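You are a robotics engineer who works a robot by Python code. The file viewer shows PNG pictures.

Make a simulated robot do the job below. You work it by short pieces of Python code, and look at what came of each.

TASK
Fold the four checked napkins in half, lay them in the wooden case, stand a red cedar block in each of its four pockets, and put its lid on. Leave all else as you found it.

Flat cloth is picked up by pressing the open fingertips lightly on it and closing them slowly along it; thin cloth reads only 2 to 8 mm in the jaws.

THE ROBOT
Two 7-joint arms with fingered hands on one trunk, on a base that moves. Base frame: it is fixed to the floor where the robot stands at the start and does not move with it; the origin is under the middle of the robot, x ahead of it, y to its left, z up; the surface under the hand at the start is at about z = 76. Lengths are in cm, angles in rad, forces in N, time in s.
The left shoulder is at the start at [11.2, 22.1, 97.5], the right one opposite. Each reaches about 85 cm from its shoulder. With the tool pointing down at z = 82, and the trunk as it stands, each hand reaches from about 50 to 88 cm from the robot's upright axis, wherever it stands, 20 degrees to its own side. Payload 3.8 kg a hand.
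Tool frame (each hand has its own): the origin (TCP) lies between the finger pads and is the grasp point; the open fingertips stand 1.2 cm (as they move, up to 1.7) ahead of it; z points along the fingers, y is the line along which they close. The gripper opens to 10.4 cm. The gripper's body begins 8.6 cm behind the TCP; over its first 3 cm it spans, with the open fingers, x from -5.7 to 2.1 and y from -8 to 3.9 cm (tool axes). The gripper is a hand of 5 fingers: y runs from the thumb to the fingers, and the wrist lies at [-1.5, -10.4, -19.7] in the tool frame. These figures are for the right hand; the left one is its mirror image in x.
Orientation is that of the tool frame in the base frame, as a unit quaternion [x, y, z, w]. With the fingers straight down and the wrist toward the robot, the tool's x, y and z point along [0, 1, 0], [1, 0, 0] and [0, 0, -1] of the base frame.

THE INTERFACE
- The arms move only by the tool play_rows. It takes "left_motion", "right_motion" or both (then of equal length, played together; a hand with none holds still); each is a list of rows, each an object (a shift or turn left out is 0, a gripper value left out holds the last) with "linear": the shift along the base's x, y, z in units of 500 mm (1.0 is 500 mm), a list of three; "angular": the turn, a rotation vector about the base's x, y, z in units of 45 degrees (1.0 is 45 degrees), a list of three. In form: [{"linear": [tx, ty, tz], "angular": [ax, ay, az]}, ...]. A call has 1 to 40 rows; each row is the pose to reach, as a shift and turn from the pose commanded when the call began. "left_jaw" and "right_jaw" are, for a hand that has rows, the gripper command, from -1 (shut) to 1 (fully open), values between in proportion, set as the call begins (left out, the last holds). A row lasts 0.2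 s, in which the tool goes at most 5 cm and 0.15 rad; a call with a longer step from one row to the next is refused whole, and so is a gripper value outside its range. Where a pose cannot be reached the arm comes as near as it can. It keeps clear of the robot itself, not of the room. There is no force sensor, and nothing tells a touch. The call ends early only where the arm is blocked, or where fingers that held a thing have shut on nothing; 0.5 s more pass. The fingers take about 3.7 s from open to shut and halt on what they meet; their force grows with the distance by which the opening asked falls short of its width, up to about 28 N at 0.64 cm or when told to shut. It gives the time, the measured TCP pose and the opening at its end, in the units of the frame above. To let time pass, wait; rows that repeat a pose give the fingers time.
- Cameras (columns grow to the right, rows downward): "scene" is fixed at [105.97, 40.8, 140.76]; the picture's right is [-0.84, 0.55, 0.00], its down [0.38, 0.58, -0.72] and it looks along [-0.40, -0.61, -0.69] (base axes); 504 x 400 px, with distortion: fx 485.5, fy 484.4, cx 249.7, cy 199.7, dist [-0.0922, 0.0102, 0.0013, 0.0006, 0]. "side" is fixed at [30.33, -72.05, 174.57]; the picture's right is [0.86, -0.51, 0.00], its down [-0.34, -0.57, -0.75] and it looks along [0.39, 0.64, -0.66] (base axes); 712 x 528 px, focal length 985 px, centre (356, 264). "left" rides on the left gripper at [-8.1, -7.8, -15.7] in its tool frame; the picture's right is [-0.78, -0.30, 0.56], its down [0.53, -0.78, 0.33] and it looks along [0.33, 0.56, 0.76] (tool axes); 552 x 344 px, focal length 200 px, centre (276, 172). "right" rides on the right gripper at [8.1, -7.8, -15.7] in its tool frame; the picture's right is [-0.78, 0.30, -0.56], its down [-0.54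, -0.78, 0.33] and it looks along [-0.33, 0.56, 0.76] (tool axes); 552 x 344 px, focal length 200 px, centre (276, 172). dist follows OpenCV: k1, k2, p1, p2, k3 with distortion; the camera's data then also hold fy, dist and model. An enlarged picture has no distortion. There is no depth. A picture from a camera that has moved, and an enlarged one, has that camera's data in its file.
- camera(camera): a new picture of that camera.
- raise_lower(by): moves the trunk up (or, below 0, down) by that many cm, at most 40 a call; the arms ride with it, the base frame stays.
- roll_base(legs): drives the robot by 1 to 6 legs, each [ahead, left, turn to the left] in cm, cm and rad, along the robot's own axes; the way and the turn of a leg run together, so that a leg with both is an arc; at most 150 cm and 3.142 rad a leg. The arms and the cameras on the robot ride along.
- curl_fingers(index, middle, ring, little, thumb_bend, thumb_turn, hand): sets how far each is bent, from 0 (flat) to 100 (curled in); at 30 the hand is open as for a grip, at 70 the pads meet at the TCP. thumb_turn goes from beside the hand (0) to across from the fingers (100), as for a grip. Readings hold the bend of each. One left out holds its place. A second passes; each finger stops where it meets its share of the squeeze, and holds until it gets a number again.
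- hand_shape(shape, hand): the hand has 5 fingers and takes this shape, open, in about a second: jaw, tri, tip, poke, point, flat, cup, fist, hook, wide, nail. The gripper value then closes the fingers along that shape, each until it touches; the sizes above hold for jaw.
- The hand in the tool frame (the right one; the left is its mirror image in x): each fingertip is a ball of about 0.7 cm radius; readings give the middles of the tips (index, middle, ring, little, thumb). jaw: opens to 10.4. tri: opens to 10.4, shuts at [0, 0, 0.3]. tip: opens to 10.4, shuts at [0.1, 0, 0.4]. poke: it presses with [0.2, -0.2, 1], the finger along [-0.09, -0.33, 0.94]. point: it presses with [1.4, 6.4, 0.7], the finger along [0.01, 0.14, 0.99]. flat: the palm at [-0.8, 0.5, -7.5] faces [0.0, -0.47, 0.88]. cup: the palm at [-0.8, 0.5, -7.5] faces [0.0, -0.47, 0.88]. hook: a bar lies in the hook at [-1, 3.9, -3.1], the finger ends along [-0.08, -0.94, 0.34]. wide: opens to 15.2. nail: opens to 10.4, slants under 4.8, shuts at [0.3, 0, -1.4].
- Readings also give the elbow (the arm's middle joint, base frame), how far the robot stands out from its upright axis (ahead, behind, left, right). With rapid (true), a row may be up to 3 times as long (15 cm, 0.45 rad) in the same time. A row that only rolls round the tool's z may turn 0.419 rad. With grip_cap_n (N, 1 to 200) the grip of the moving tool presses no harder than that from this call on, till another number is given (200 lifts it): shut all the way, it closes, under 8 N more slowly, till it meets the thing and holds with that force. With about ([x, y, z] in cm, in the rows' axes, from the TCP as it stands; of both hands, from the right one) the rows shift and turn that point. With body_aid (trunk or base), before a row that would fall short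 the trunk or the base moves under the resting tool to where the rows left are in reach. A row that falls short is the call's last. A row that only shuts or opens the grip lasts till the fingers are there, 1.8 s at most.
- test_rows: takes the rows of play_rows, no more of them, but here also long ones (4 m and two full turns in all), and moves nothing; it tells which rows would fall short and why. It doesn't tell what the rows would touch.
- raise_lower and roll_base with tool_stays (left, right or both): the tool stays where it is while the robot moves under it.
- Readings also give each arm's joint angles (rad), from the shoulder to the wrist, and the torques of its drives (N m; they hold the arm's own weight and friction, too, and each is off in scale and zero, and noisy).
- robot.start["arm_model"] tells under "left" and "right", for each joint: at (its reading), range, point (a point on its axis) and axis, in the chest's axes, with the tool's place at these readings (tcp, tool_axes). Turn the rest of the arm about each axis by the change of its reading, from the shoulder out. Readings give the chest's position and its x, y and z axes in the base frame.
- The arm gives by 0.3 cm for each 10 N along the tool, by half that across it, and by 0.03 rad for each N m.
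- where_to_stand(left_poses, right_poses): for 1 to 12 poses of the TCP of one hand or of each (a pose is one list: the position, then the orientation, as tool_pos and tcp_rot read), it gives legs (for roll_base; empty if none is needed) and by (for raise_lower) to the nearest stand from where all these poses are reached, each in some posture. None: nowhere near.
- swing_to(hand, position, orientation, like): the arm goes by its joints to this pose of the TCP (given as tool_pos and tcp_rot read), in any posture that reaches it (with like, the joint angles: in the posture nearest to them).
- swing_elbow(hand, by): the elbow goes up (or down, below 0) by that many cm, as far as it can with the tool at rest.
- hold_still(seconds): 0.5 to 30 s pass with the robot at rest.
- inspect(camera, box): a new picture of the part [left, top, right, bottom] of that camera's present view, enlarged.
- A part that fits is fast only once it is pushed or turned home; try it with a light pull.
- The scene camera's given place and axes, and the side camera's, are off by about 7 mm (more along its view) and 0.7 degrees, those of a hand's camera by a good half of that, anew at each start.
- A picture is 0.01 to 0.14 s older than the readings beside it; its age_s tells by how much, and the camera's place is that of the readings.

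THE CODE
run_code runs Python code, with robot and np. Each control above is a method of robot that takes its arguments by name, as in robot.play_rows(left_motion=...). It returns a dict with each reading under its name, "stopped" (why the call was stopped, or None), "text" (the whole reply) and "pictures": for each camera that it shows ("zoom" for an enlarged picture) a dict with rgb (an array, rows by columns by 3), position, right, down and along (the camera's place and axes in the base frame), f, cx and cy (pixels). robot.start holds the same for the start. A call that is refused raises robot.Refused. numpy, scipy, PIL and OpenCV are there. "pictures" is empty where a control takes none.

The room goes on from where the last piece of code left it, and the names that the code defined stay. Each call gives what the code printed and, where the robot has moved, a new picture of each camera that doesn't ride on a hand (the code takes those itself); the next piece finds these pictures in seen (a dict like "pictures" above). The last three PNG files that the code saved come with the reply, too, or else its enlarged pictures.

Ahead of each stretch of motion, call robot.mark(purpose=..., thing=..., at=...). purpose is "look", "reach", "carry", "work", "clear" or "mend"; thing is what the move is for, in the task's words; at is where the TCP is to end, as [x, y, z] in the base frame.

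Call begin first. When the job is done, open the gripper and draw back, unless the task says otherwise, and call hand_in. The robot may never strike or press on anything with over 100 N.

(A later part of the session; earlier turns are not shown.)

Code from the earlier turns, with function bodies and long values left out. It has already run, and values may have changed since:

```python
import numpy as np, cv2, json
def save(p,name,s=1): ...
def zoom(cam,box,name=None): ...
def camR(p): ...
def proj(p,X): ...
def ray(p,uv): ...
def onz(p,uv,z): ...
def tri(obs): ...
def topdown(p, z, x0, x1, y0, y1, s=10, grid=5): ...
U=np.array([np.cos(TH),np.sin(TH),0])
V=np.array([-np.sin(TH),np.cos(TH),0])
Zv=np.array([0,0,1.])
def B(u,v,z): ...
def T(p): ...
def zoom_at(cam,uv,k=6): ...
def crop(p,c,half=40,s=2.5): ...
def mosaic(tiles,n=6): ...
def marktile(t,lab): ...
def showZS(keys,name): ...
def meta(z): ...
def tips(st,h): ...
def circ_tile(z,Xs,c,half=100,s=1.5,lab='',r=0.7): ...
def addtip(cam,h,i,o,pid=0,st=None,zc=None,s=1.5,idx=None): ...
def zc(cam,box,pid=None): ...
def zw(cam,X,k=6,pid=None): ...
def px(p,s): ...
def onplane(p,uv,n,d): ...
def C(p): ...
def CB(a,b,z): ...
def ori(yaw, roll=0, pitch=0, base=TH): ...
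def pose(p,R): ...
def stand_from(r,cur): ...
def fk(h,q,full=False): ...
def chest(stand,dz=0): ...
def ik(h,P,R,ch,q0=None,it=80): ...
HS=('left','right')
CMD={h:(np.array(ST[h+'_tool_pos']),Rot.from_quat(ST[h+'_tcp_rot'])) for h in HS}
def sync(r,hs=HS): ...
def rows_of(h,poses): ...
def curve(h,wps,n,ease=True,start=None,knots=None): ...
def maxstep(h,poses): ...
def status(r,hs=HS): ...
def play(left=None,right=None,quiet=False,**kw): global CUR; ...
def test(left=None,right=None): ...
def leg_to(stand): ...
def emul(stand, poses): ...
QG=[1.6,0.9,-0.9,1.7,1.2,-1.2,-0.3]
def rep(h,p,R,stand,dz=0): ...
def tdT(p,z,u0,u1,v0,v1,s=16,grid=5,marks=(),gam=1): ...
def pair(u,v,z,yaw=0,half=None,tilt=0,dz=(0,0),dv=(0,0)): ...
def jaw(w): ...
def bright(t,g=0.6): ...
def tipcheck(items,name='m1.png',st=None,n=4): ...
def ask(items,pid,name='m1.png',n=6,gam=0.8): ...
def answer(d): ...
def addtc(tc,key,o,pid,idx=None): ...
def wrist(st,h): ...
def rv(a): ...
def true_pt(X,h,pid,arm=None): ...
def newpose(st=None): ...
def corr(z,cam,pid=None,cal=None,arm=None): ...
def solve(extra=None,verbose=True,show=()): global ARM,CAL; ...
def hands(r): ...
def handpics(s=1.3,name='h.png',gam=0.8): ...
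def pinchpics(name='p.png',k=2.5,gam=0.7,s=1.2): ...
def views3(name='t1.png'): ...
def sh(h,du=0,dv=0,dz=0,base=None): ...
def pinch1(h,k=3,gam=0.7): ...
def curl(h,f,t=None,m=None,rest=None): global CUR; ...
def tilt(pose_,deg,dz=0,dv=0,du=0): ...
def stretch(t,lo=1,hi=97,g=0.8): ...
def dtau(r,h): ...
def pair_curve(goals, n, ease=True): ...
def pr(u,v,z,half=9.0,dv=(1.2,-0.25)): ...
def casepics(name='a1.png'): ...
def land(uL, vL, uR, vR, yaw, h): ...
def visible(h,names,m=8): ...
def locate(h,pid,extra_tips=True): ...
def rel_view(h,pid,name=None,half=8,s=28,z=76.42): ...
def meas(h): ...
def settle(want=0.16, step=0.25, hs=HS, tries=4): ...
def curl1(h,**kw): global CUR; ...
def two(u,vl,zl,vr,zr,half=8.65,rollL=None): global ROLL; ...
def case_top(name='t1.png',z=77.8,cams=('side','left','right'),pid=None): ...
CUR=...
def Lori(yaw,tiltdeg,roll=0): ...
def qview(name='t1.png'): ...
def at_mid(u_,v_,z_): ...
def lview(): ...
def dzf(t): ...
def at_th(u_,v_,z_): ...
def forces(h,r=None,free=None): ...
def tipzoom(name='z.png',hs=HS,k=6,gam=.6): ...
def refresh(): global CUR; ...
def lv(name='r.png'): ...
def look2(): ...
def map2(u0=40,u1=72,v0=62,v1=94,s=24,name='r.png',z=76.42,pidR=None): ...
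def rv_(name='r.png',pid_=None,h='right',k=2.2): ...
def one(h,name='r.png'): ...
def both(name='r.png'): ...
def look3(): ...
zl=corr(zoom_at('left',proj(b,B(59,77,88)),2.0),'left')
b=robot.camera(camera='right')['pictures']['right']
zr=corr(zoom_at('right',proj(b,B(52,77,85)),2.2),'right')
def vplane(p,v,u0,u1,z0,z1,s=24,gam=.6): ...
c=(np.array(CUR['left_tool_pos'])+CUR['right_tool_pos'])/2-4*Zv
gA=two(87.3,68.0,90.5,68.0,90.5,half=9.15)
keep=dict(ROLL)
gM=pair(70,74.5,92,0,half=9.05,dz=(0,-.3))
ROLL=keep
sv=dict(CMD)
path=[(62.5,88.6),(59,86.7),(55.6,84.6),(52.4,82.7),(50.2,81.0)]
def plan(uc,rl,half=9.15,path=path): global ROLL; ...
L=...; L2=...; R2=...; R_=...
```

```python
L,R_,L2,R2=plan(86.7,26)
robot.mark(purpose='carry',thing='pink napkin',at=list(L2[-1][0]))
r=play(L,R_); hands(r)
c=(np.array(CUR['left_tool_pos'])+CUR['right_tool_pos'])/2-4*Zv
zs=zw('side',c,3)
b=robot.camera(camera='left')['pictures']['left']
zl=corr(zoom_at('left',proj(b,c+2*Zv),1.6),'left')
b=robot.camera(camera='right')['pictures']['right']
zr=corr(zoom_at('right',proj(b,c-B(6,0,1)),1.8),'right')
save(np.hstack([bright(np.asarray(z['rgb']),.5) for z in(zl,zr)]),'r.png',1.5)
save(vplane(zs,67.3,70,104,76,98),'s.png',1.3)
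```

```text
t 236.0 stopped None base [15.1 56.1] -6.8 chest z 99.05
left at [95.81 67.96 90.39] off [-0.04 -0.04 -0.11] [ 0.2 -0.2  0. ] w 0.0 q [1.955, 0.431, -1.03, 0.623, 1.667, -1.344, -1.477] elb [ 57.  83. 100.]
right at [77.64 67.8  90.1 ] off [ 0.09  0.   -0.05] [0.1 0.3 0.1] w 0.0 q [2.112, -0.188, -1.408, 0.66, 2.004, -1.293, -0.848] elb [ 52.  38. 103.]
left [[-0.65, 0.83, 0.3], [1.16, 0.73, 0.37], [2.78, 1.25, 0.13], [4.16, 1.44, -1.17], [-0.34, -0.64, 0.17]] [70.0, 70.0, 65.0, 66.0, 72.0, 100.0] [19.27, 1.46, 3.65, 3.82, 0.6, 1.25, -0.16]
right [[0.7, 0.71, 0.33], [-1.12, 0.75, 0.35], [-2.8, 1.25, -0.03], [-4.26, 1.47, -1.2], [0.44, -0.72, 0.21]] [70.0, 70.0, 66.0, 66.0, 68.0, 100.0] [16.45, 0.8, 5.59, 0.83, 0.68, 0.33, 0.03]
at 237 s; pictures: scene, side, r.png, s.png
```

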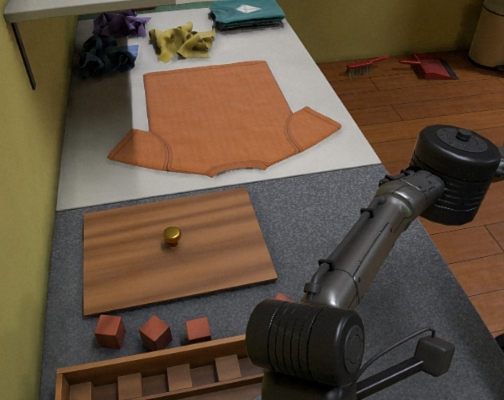

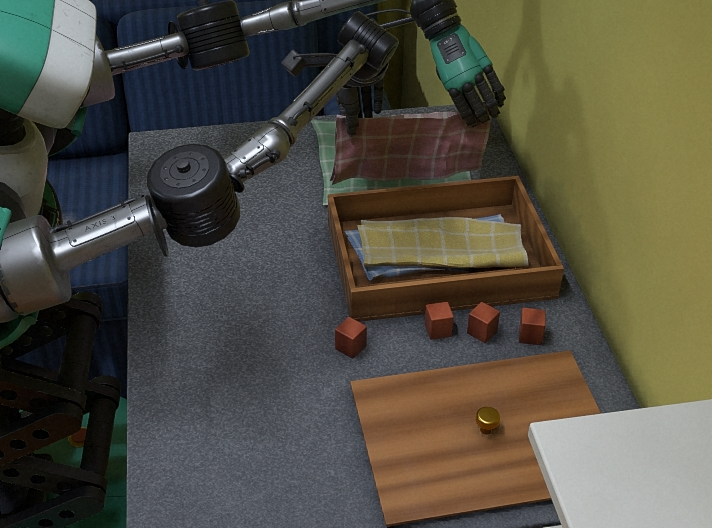

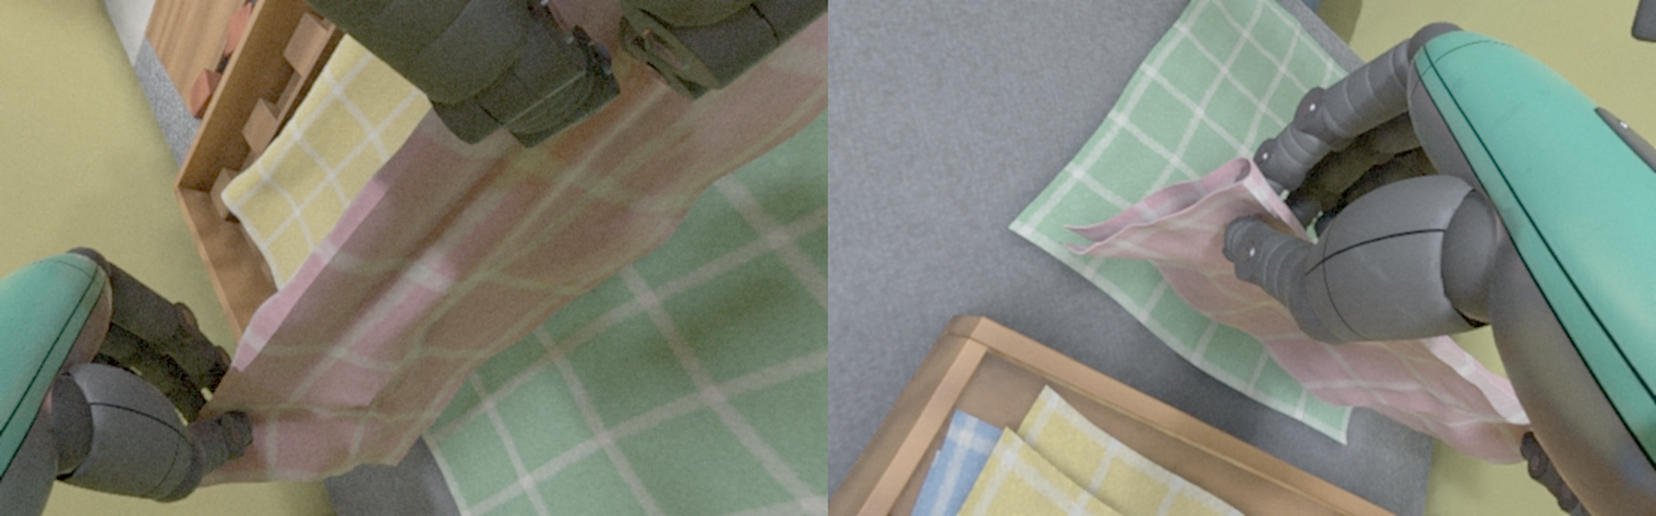

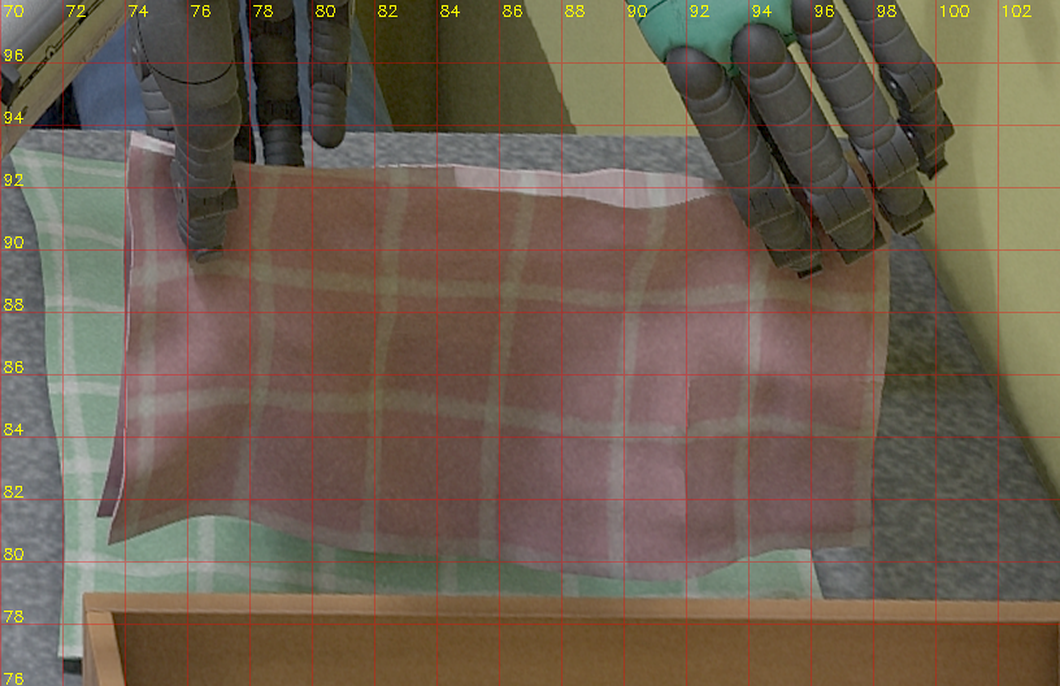

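```python
ROLL={'left':28,'right':-4}
path=[(62.5,88.4),(59,86.5),(55.6,84.5),(52.5,82.6),(50.4,81.0)]
L2,R2=pair_curve([two(87.05,v,z,v,z,half=9.15) for v,z in path],14)
t=test(L2,R2); print(t[:200])
if 'every row' in t:
    FREE=CUR
    r=play(L2,R2); forces('left'); forces('right'); casepics('a1.png'); handpics()
```

```text
every row is in reach
left fingertips at the last pose, as now bent (base frame): [[107.0, 12.9, 80.3], [108.6, 12.4, 81.1], [109.6, 11.4, 82.2], [110.1, 11.1, 84.0], [107.8, 14.1, 80.6]]
right finger
t 241.4 stopped None base [15.1 56.1] -6.8 chest z 99.1
left at [96.21 50.38 80.99] off [ 0.01 -0.02 -0.01] [-0.1 -0.1 -0.3] w 0.0 q [1.85, 0.087, -1.119, 0.476, 1.597, -1.037, -1.4] elb [58. 73. 96.]
right at [77.93 50.27 80.69] off [0.03 0.07 0.04] [-0.3 -0.  -0.2] w 0.0 q [1.934, 0.379, -1.477, 1.187, 1.998, -1.203, -0.956] elb [51. 21. 98.]
   left thumb/fingers N [-22.7  21.7] dt [ 1.24 -1.1  -0.58 -0.1   0.06 -0.32  0.03] res [ 0.68 -1.11 -0.52 -0.21  0.22 -0.19  0.08] off z -0.01 tips z [80.42 81.21 80.68]
   right thumb/fingers N [-9.6  6.7] dt [ 0.77 -1.25  2.3  -0.44 -0.12  0.09 -0.08] res [-0.66 -1.25  1.26 -0.47 -0.29  0.02 -0.12] off z 0.04 tips z [80.31 80.42 80.45]
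at 241 s; pictures: scene, side, a1.png, h.png
```

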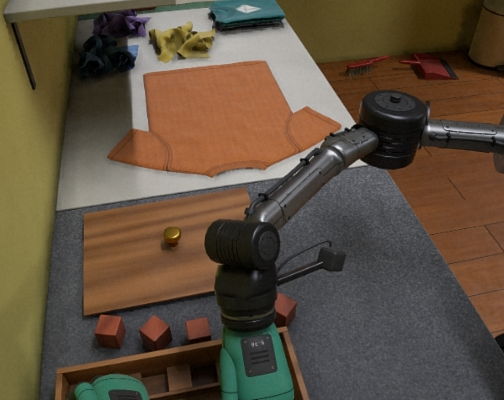

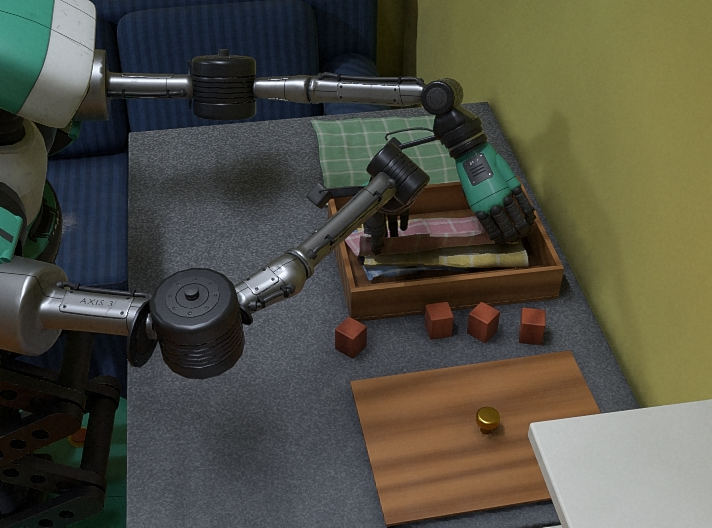

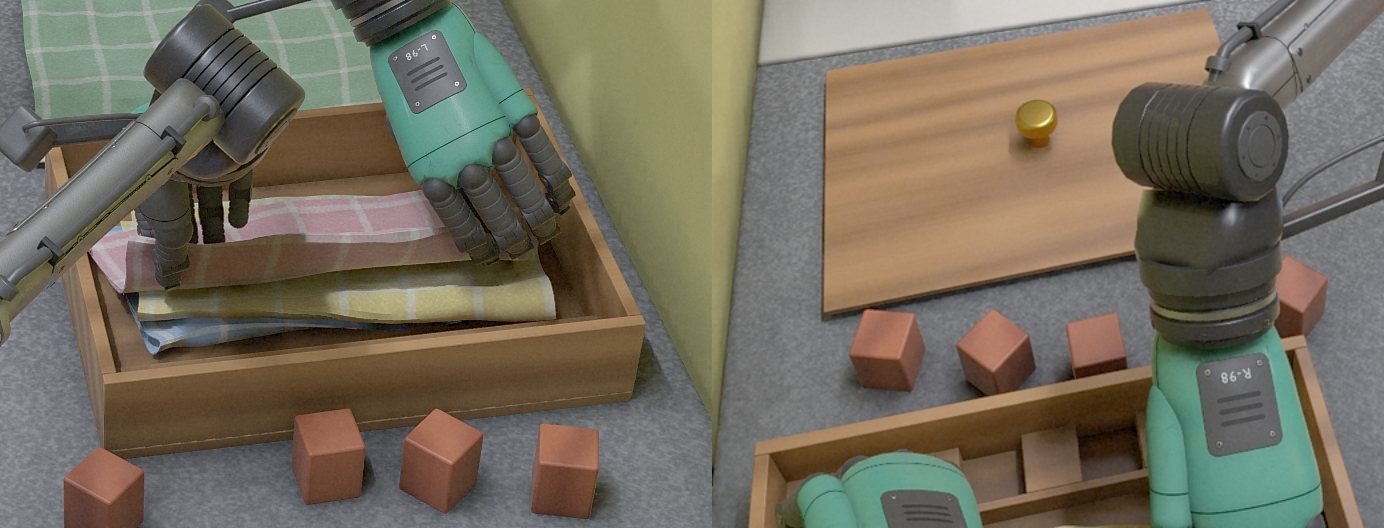

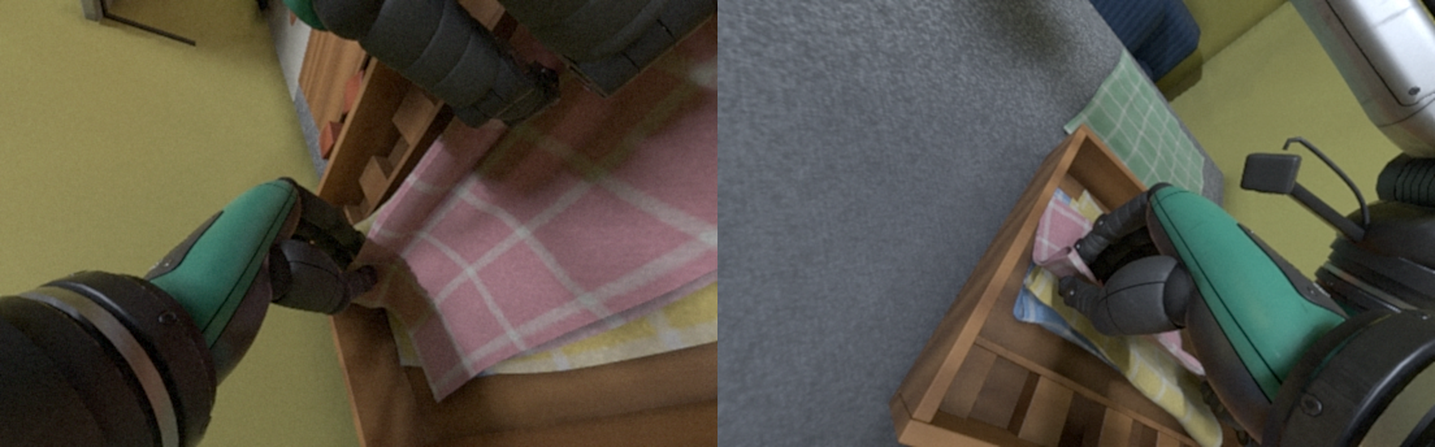

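```python
robot.mark(purpose='clear',thing='pink napkin',at=list(sh('left',dz=7.5)[0]))
r=play([CMD['left']]*2,[CMD['right']]*2,left_jaw=jaw(3.2),right_jaw=jaw(3.2),quiet=True); hands(r)
r=play(curve('left',[sh('left',dz=7.5,du=-1)],5),curve('right',[sh('right',dz=7.5)],5)); 
casepics('a1.png'); case_top(z=78.3); handpics()
```

```text
left [[-0.58, 2.33, 0.41], [1.11, 2.28, 0.42], [2.79, 2.33, 0.15], [4.33, 2.58, -1.18], [0.0, -2.44, 0.29]] [57.0, 58.0, 58.0, 58.0, 58.0, 100.0] [20.32, 0.53, 2.98, 4.02, 0.72, 0.86, -0.08]
right [[0.64, 2.29, 0.38], [-1.11, 2.38, 0.32], [-2.82, 2.29, -0.04], [-4.23, 2.66, -1.14], [-0.09, -2.4, 0.21]] [58.0, 58.0, 58.0, 57.0, 58.0, 100.0] [17.35, 0.35, 7.98, 0.3, 0.49, 0.52, -0.06]
t 243.7 stopped None base [15.1 56.1] -6.8 chest z 98.97
left at [95.18 50.45 88.52] off [-0.02  0.05  0.02] [-0.2 -0.2 -0.4] w 3.2 q [1.958, 0.119, -1.107, 0.552, 1.581, -1.141, -1.295] elb [58. 74. 99.]
right at [77.91 50.26 88.18] off [0.01 0.06 0.03] [ 0.   0.  -0.1] w 3.22 q [2.061, 0.351, -1.445, 1.126, 2.065, -1.312, -0.923] elb [ 51.  22. 101.]
at 244 s; pictures: scene, side, a1.png, t1.png, h.png
```

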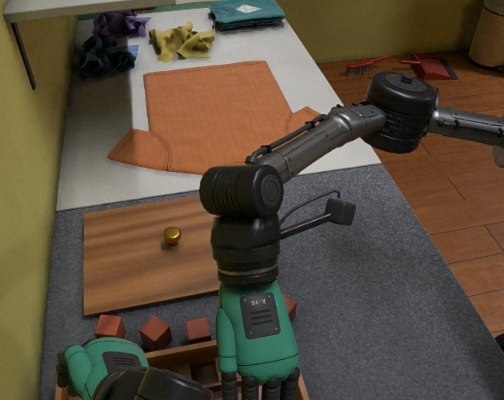

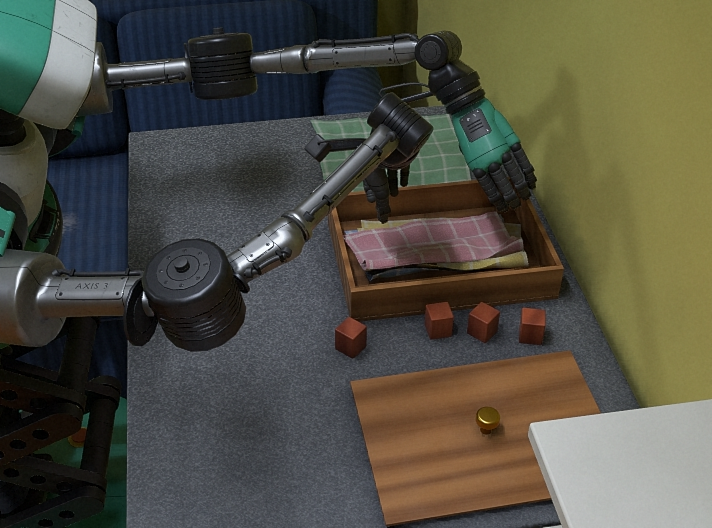

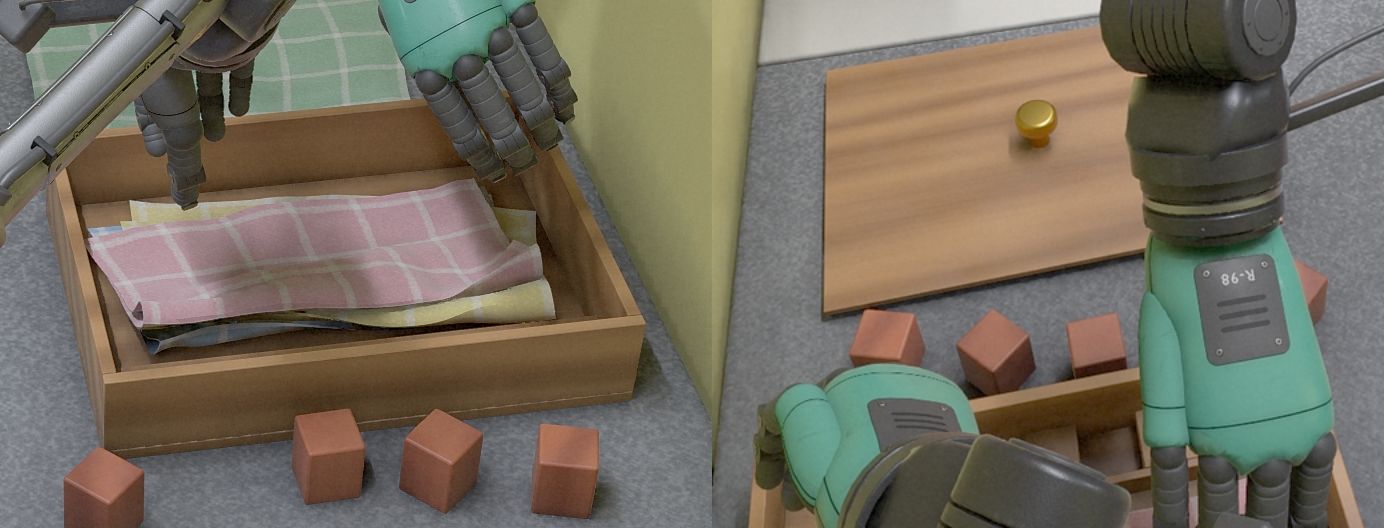

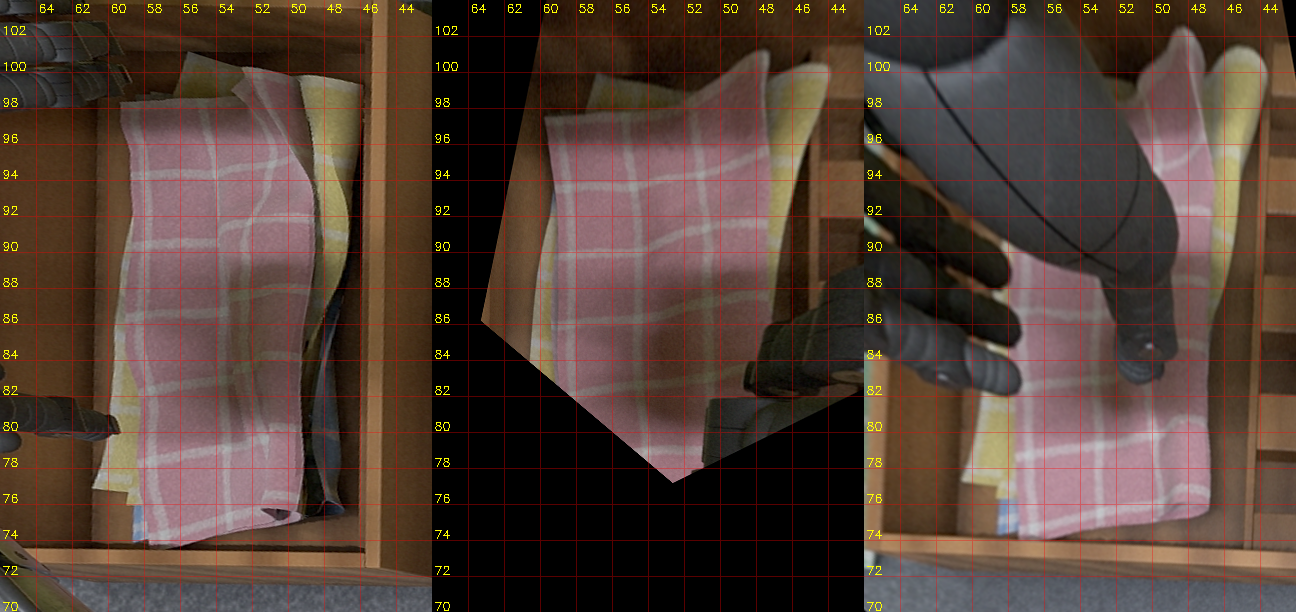

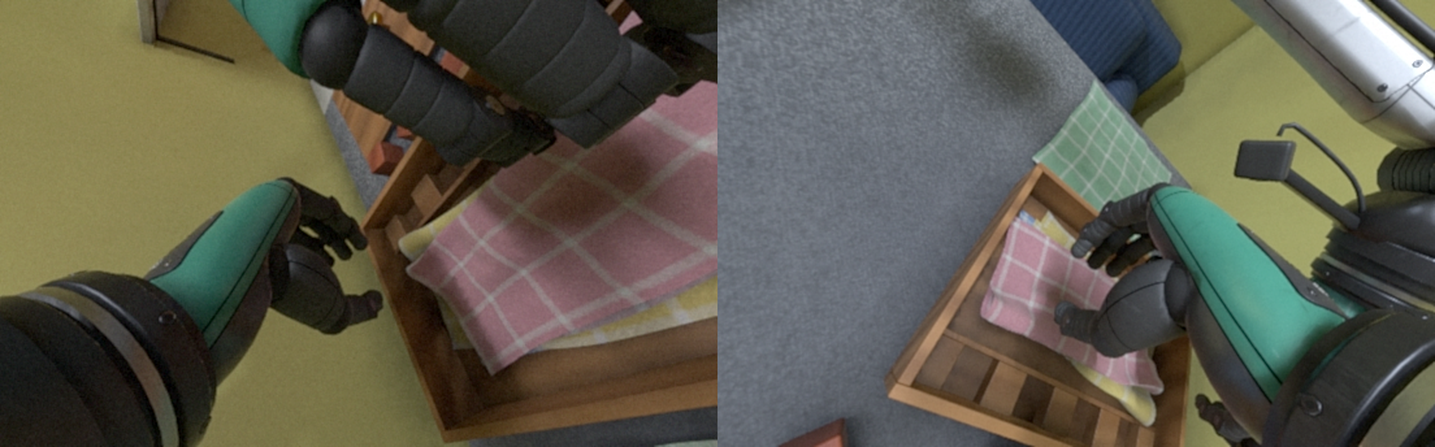

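```python
def P7(p): return [float(x) for x in list(p[0])+list(p[1].as_quat())]
PIT={'left':0,'right':0}
ROLL={'left':10,'right':0}; gp=pair(85.7,79.5,77.3,-4.5,half=8.7)
ROLL={'left':26,'right':-4}; ge=two(86.8,51,81,51,81,half=9.0)
print(robot.where_to_stand(left_poses=[P7(gp['left']),P7(ge['left'])],right_poses=[P7(gp['right']),P7(ge['right'])])['text'])
print(robot.where_to_stand(left_poses=[P7(gp['left'])],right_poses=[P7(gp['right'])])['text'])
print(CUR['trunk travel left (down, up)'],CUR['stands out'])
def err(h,pose_,stand,dz=0):
    q,e,a,pts=ik(h,pose_[0],pose_[1],chest(stand,dz),QG if not isinstance(QG,dict) else QG[h]); return round(e,1),round(float(q[3]),2)
print(type(QG))
for st in [(15.1,56.1,-6.8),(17.8,56,-7),(17.8,60,-7),(17.8,63,-7),(17.8,63,-12),(17.8,66,-12),(17.8,66,-7),(17.8,69,-12),(17.5,72,-9),(17.8,60,0),(17.8,60,-3),(17.8,64,-16)]:
    out=[]
    for rl in (8,15):
        ROLL={'left':rl,'right':0}; gp=pair(85.7,79.5,77.3,-4.5,half=8.7); out.append(err('left',gp['left'],st))
    for rr in (0,-8):
        ROLL={'left':rl,'right':rr}; gp=pair(85.7,79.5,77.3,-4.5,half=8.7); out.append(err('right',gp['right'],st))
    print(st,out,'lay',err('left',ge['left'],st),err('right',ge['right'],st))
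s=tdT(zc('side',[300,95,490,225]),76.42,70,104,62,96,24,grid=2,gam=.8); save(s,'s.png')
```

```text
legs: None
by: None
legs: [[15.0, 0.0, 0.0], [0.0, 0.0, 0.262]]
by: 0.0
[-8.0, 37.6] [84.0, 32.0, 34.0, 36.0]
<class 'list'>
(15.1, 56.1, -6.8) [(np.float64(3.4), 0.15), (np.float64(1.9), 0.38), (np.float64(3.6), 0.64), (np.float64(2.4), 0.71)] lay (np.float64(0.0), 0.37) (np.float64(0.0), 1.16)
(17.8, 56, -7) [(np.float64(1.5), 0.38), (np.float64(0.0), 0.48), (np.float64(2.4), 0.72), (np.float64(1.3), 0.78)] lay (np.float64(0.0), 0.81) (np.float64(0.0), 1.33)
(17.8, 60, -7) [(np.float64(0.7), 0.27), (np.float64(0.0), 0.61), (np.float64(0.4), 0.63), (np.float64(0.0), 0.82)] lay (np.float64(0.0), 0.68) (np.float64(0.0), 1.35)
(17.8, 63, -7) [(np.float64(0.4), 0.19), (np.float64(0.0), 0.67), (np.float64(0.0), 0.76), (np.float64(0.0), 0.98)] lay (np.float64(0.0), 0.52) (np.float64(0.0), 1.36)
(17.8, 63, -12) [(np.float64(0.0), 0.55), (np.float64(0.0), 0.85), (np.float64(1.1), 0.7), (np.float64(0.0), 0.78)] lay (np.float64(0.0), 0.8) (np.float64(0.0), 1.24)
(17.8, 66, -12) [(np.float64(0.0), 0.59), (np.float64(0.0), 0.88), (np.float64(0.0), 0.68), (np.float64(0.0), 0.93)] lay (np.float64(0.0), 0.67) (np.float64(0.0), 1.23)
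(17.8, 66, -7) [(np.float64(0.3), 0.19), (np.float64(0.0), 0.7), (np.float64(0.0), 0.9), (np.float64(0.0), 1.1)] lay (np.float64(0.2), 0.19) (np.float64(0.0), 1.36)
(17.8, 69, -12) [(np.float64(0.0), 0.62), (np.float64(0.0), 0.89), (np.float64(0.0), 0.83), (np.float64(0.0), 1.04)] lay (np.float64(0.0), 0.45) (np.float64(0.0), 1.22)
(17.5, 72, -9) [(np.float64(0.0), 0.24), (np.float64(0.0), 0.75), (np.float64(0.0), 1.02), (np.float64(0.0), 1.2)] lay (np.float64(2.6), 0.08) (np.float64(0.0), 1.26)
(17.8, 60, 0) [(np.float64(2.9), 0.09), (np.float64(0.8), 0.29), (np.float64(0.0), 0.9), (np.float64(0.0), 1.08)] lay (np.float64(1.1), 0.08) (np.float64(0.0), 1.51)
(17.8, 60, -3) [(np.float64(1.9), 0.13), (np.float64(0.0), 0.28), (np.float64(0.0), 0.77), (np.float64(0.0), 0.98)] lay (np.float64(0.0), 0.34) (np.float64(0.0), 1.45)
(17.8, 64, -16) [(np.float64(0.0), 0.74), (np.float64(0.0), 0.97), (np.float64(2.5), 0.75), (np.float64(1.2), 0.83)] lay (np.float64(0.0), 0.93) (np.float64(0.0), 1.12)
at 244 s; pictures: scene, side, s.png
```

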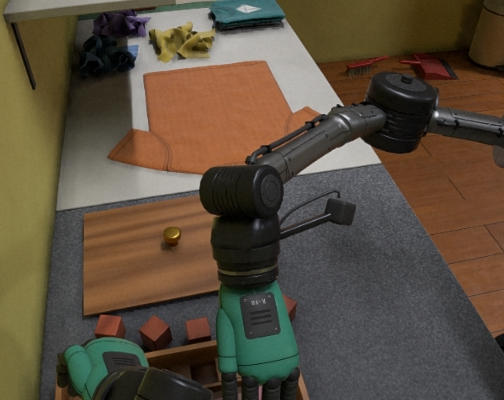

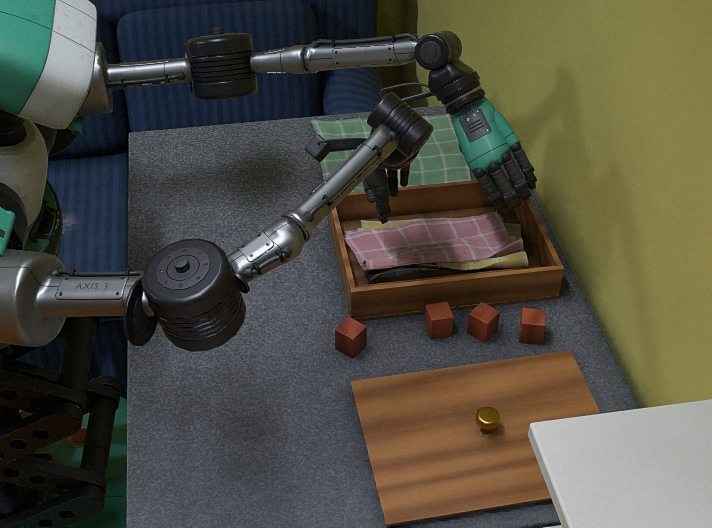

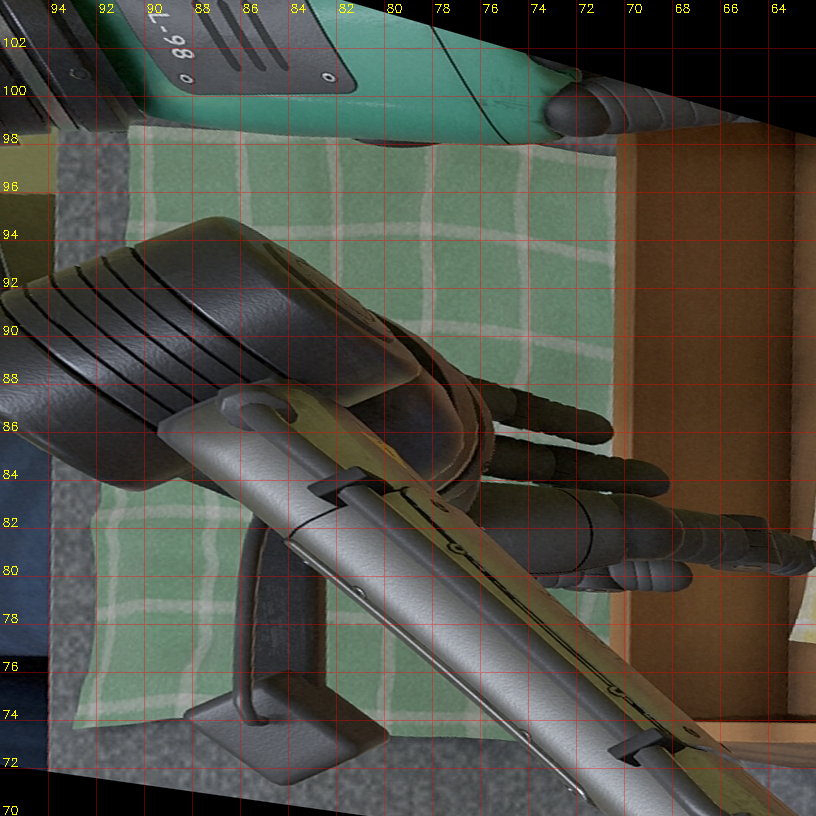

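```python
ROLL={'left':4,'right':0}; PIT={'left':-0.6,'right':1.2}
Rr=pair(56.1,80,78.8,-1)['right'][1]; p=B(47.64,79.7,78.81)
cam={'position':p+Rr.apply([8.1,-7.8,-15.7]),'right':Rr.apply([-.78,.30,-.56]),'down':Rr.apply([-.54,-.78,.33]),'along':Rr.apply([-.33,.56,.76]),'f':200,'cx':276,'cy':172}
print('cam',T(cam['position']))
for nm,uv,z in [('skirt',(17,115),0),('skirt',(102,165),0),('skirt',(163,196),0),('seat',(10,45),42),('seat',(160,172),42),('base',(32,182),25),('base',(86,196),25),('base',(122,228),25),('base',(120,270),25),('base',(32,182),15),('base',(86,196),15),('wheel',(135,228),8)]:
    print(nm,z,np.round(T(onz(cam,np.array(uv,float),z)),1))
PIT={'left':0,'right':0}
for st in [(17.8,66,-12),(17.8,67,-10),(17.8,64,-9),(17.8,68,-12)]:
    ROLL={'left':12,'right':-2}; gp=pair(85.7,79.5,77.2,-4.5,half=8.8); gh=pair(85.7,79.5,91,-2,half=9.1)
    ROLL={'left':26,'right':-4}; ge=two(86.9,50.5,81,50.5,81,half=9.15)
    a=emul(st,[gh['left'],gp['left'],gh['left'],ge['left']]); b=emul(st,[gh['right'],gp['right'],gh['right'],ge['right']])
    print(st,[l for l in test(a,b).split('\n') if 'fingertips' not in l])
```

```text
cam [39.399 71.716 94.343]
skirt 0 [-16.5 101.4   0. ]
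skirt 0 [12.1 99.1  0. ]
skirt 0 [36.4 98.8  0. ]
seat 42 [ -2.7 100.2  42. ]
seat 42 [34.  91.6 42. ]
base 25 [11.6 81.  25. ]
base 25 [21.8 82.9 25. ]
base 25 [33.4 79.2 25. ]
base 25 [38.9 70.3 25. ]
base 15 [ 7.6 82.3 15. ]
base 15 [19.3 84.5 15. ]
wheel 8 [35.2 82.6  8. ]
(17.8, 66, -12) ['every row is in reach']
(17.8, 67, -10) ['every row is in reach']
(17.8, 64, -9) ['every row is in reach']
(17.8, 68, -12) ['every row is in reach']
at 244 s; pictures: scene, side
```

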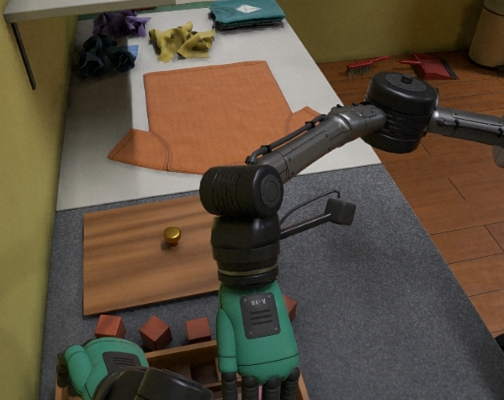

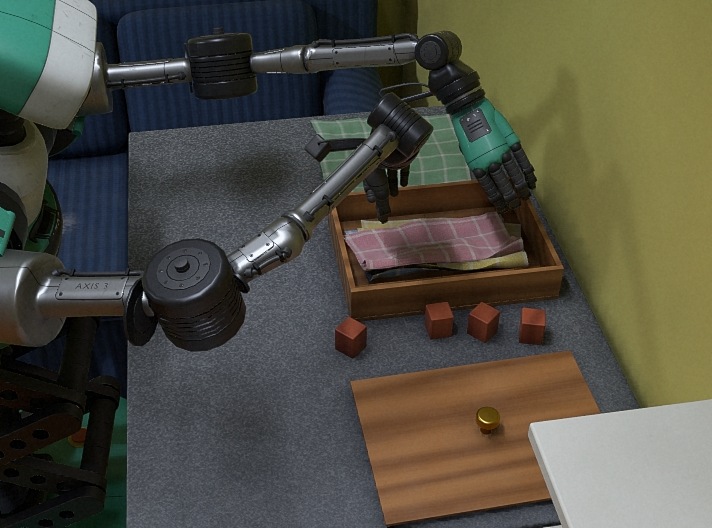

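```python
leg=leg_to((17.6,66,-12)); print(leg)
ROLL={'left':8,'right':0}; PIT={'left':0,'right':0}
gp=pair(85.9,79.5,79.6,-4.5,half=8.75)
robot.mark(purpose='reach',thing='green napkin',at=list(gp['left'][0]))
r=robot.roll_base(legs=[leg]); CUR=r; sync(r); status(r)
gm=pair(86.2,70,88,-3,half=8.75); gm2=pair(86,78,84,-4.5,half=8.75)
L,R_=pair_curve([gm,gm2,gp],11); print(test(L,R_).split('\n')[0])
```

```text
[0.8939307895761798, 10.167119976735542, -0.09123200689815714]
t 245.3 stopped None base [17.7 65.6] -11.8 chest z 98.97
left at [96.96 53.25 88.47] off [0. 0. 0.] [0. 0. 0.] w 3.2 q [1.958, 0.119, -1.107, 0.552, 1.581, -1.141, -1.295] elb [62. 80. 99.]
right at [79.74 54.59 88.11] off [0. 0. 0.] [0. 0. 0.] w 3.22 q [2.061, 0.351, -1.445, 1.127, 2.065, -1.311, -0.923] elb [ 50.  29. 101.]
every row is in reach
at 245 s; pictures: scene, side
```

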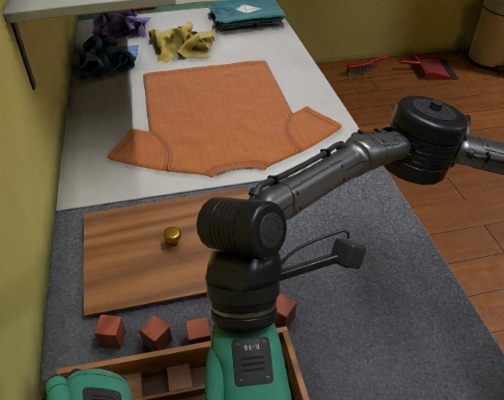

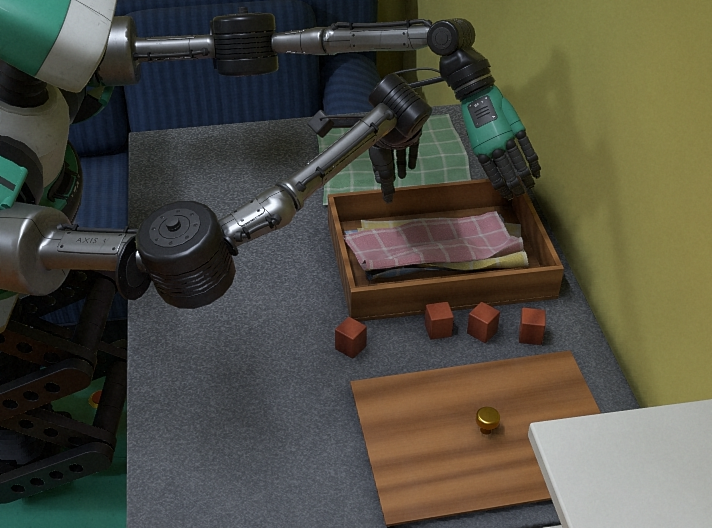

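```python
ROLL={'left':4,'right':0}; PIT={'left':0.2,'right':0}
gp=pair(85.9,79.3,79.2,-4.5,half=8.8); gd=pair(85.9,79.3,77.0,-4.5,half=8.8)
gm2=pair(86,77.8,84,-4.5,half=8.8); ROLL['left']=12; gm=pair(86.4,69,88,-3,half=8.8); ROLL['left']=4
L,R_=pair_curve([gm,gm2,gp],11); t=test(L+[gd['left']],R_+[gd['right']]); print(t[:300])
if 'every row' in t:
    r=play(L,R_,left_jaw=jaw(7.9),right_jaw=jaw(7.9)); hands(r); FREE=CUR
    for h in HS: print(np.round(T(tips(CUR,h)),2).tolist())
    map2(68,104,62,96,s=22,name='s.png'); handpics()
```

```text
left hand would fall short: row 9, 10 (row 9: the arm is stretched; short by 2.3 cm and 0.017 rad; the last pose is in reach with the trunk moved by -5.0 cm; with body_aid the robot looks for a place from which the rows are in reach)
left fingertips at the last pose, as now bent (base frame): [[114.
at 245 s; pictures: scene, side
```

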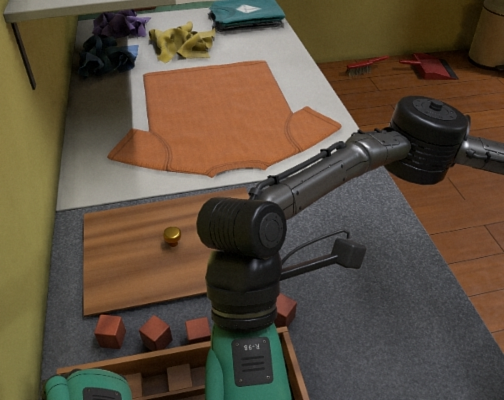

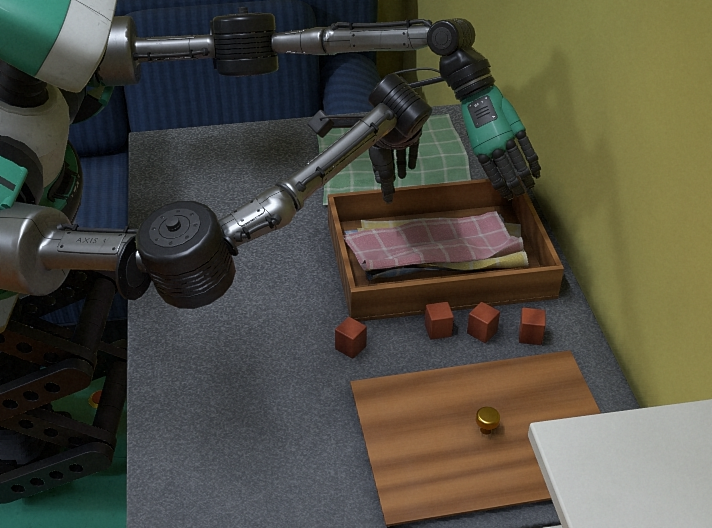

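```python
def gplan(rl,uc=85.9):
    global ROLL
    ROLL={'left':rl,'right':0}
    gp=pair(uc,79.3,79.2,-4.5,half=8.8); gd=pair(uc,79.3,77.0,-4.5,half=8.8)
    ROLL['left']=rl+3; gm2=pair(uc,77.8,84,-4.5,half=8.8); ROLL['left']=18; gm=pair(86.4,69,88,-3,half=8.8); ROLL['left']=rl
    L,R_=pair_curve([gm,gm2,gp],11); return L,R_,gd
for rl in (6,8,10,12):
    L,R_,gd=gplan(rl); t=test(L+[gd['left']],R_+[gd['right']]); print(rl,t[:160].split('\n')[0],err('left',gd['left'],(17.7,65.6,-11.8)))
```

```text
6 every row is in reach (np.float64(0.0), 0.32)
8 every row is in reach (np.float64(0.0), 0.51)
10 every row is in reach (np.float64(0.0), 0.63)
12 every row is in reach (np.float64(0.0), 0.72)
at 245 s; pictures: scene, side
```

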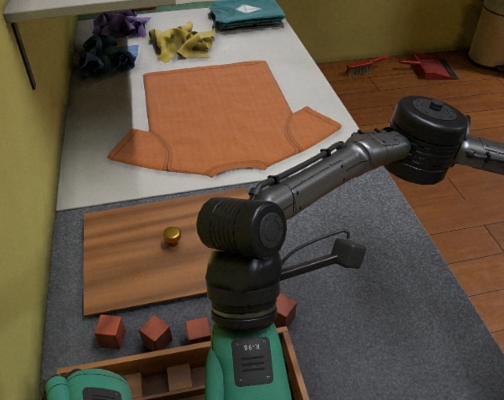

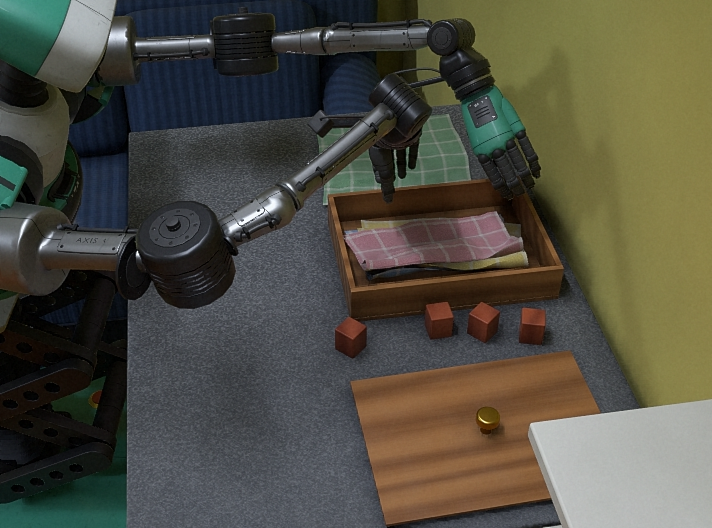

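```python
L,R_,gd=gplan(8)
r=play(L,R_,left_jaw=jaw(7.9),right_jaw=jaw(7.9)); hands(r); FREE=CUR
for h in HS: print(np.round(T(tips(CUR,h)),2).tolist())
map2(68,104,62,96,s=22,name='s.png'); both()
```

```text
t 248.0 stopped None base [17.7 65.6] -11.8 chest z 98.96
left at [94.67 78.57 79.2 ] off [-0.   -0.04 -0.  ] [-0.1 -0.2  0.1] w 8.0 q [1.792, 0.529, -0.988, 0.578, 1.695, -1.525, -1.484] elb [62. 92. 95.]
right at [77.12 79.93 79.27] off [-0.01 -0.06  0.07] [-0.1 -0.1 -0.1] w 8.14 q [1.962, -0.309, -1.55, 0.7, 2.011, -1.11, -0.787] elb [53. 48. 98.]
left [[-0.58, 4.61, 0.42], [1.06, 4.64, 0.47], [2.85, 4.55, 0.1], [4.23, 4.66, -1.51], [0.15, -4.78, 0.32]] [40.0, 40.0, 40.0, 40.0, 39.0, 99.0] [18.7, 1.77, 3.32, 4.11, 0.95, 0.5, -0.08]
right [[0.57, 4.66, 0.41], [-1.11, 4.75, 0.41], [-2.83, 4.73, -0.03], [-4.29, 4.84, -1.51], [0.05, -4.81, 0.32]] [39.0, 39.0, 40.0, 39.0, 39.0, 99.0] [15.12, 0.4, 5.63, 0.19, 0.35, 0.65, -0.02]
[[93.8, 74.01, 78.69], [95.43, 73.86, 78.87], [97.15, 73.82, 79.49], [98.27, 73.61, 81.28], [95.23, 83.32, 78.92]]
[[76.93, 84.62, 78.85], [78.61, 84.58, 78.86], [80.32, 84.42, 79.3], [81.78, 84.42, 80.78], [76.69, 75.14, 78.96]]
at 248 s; pictures: scene, side, s.png, r.png
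```

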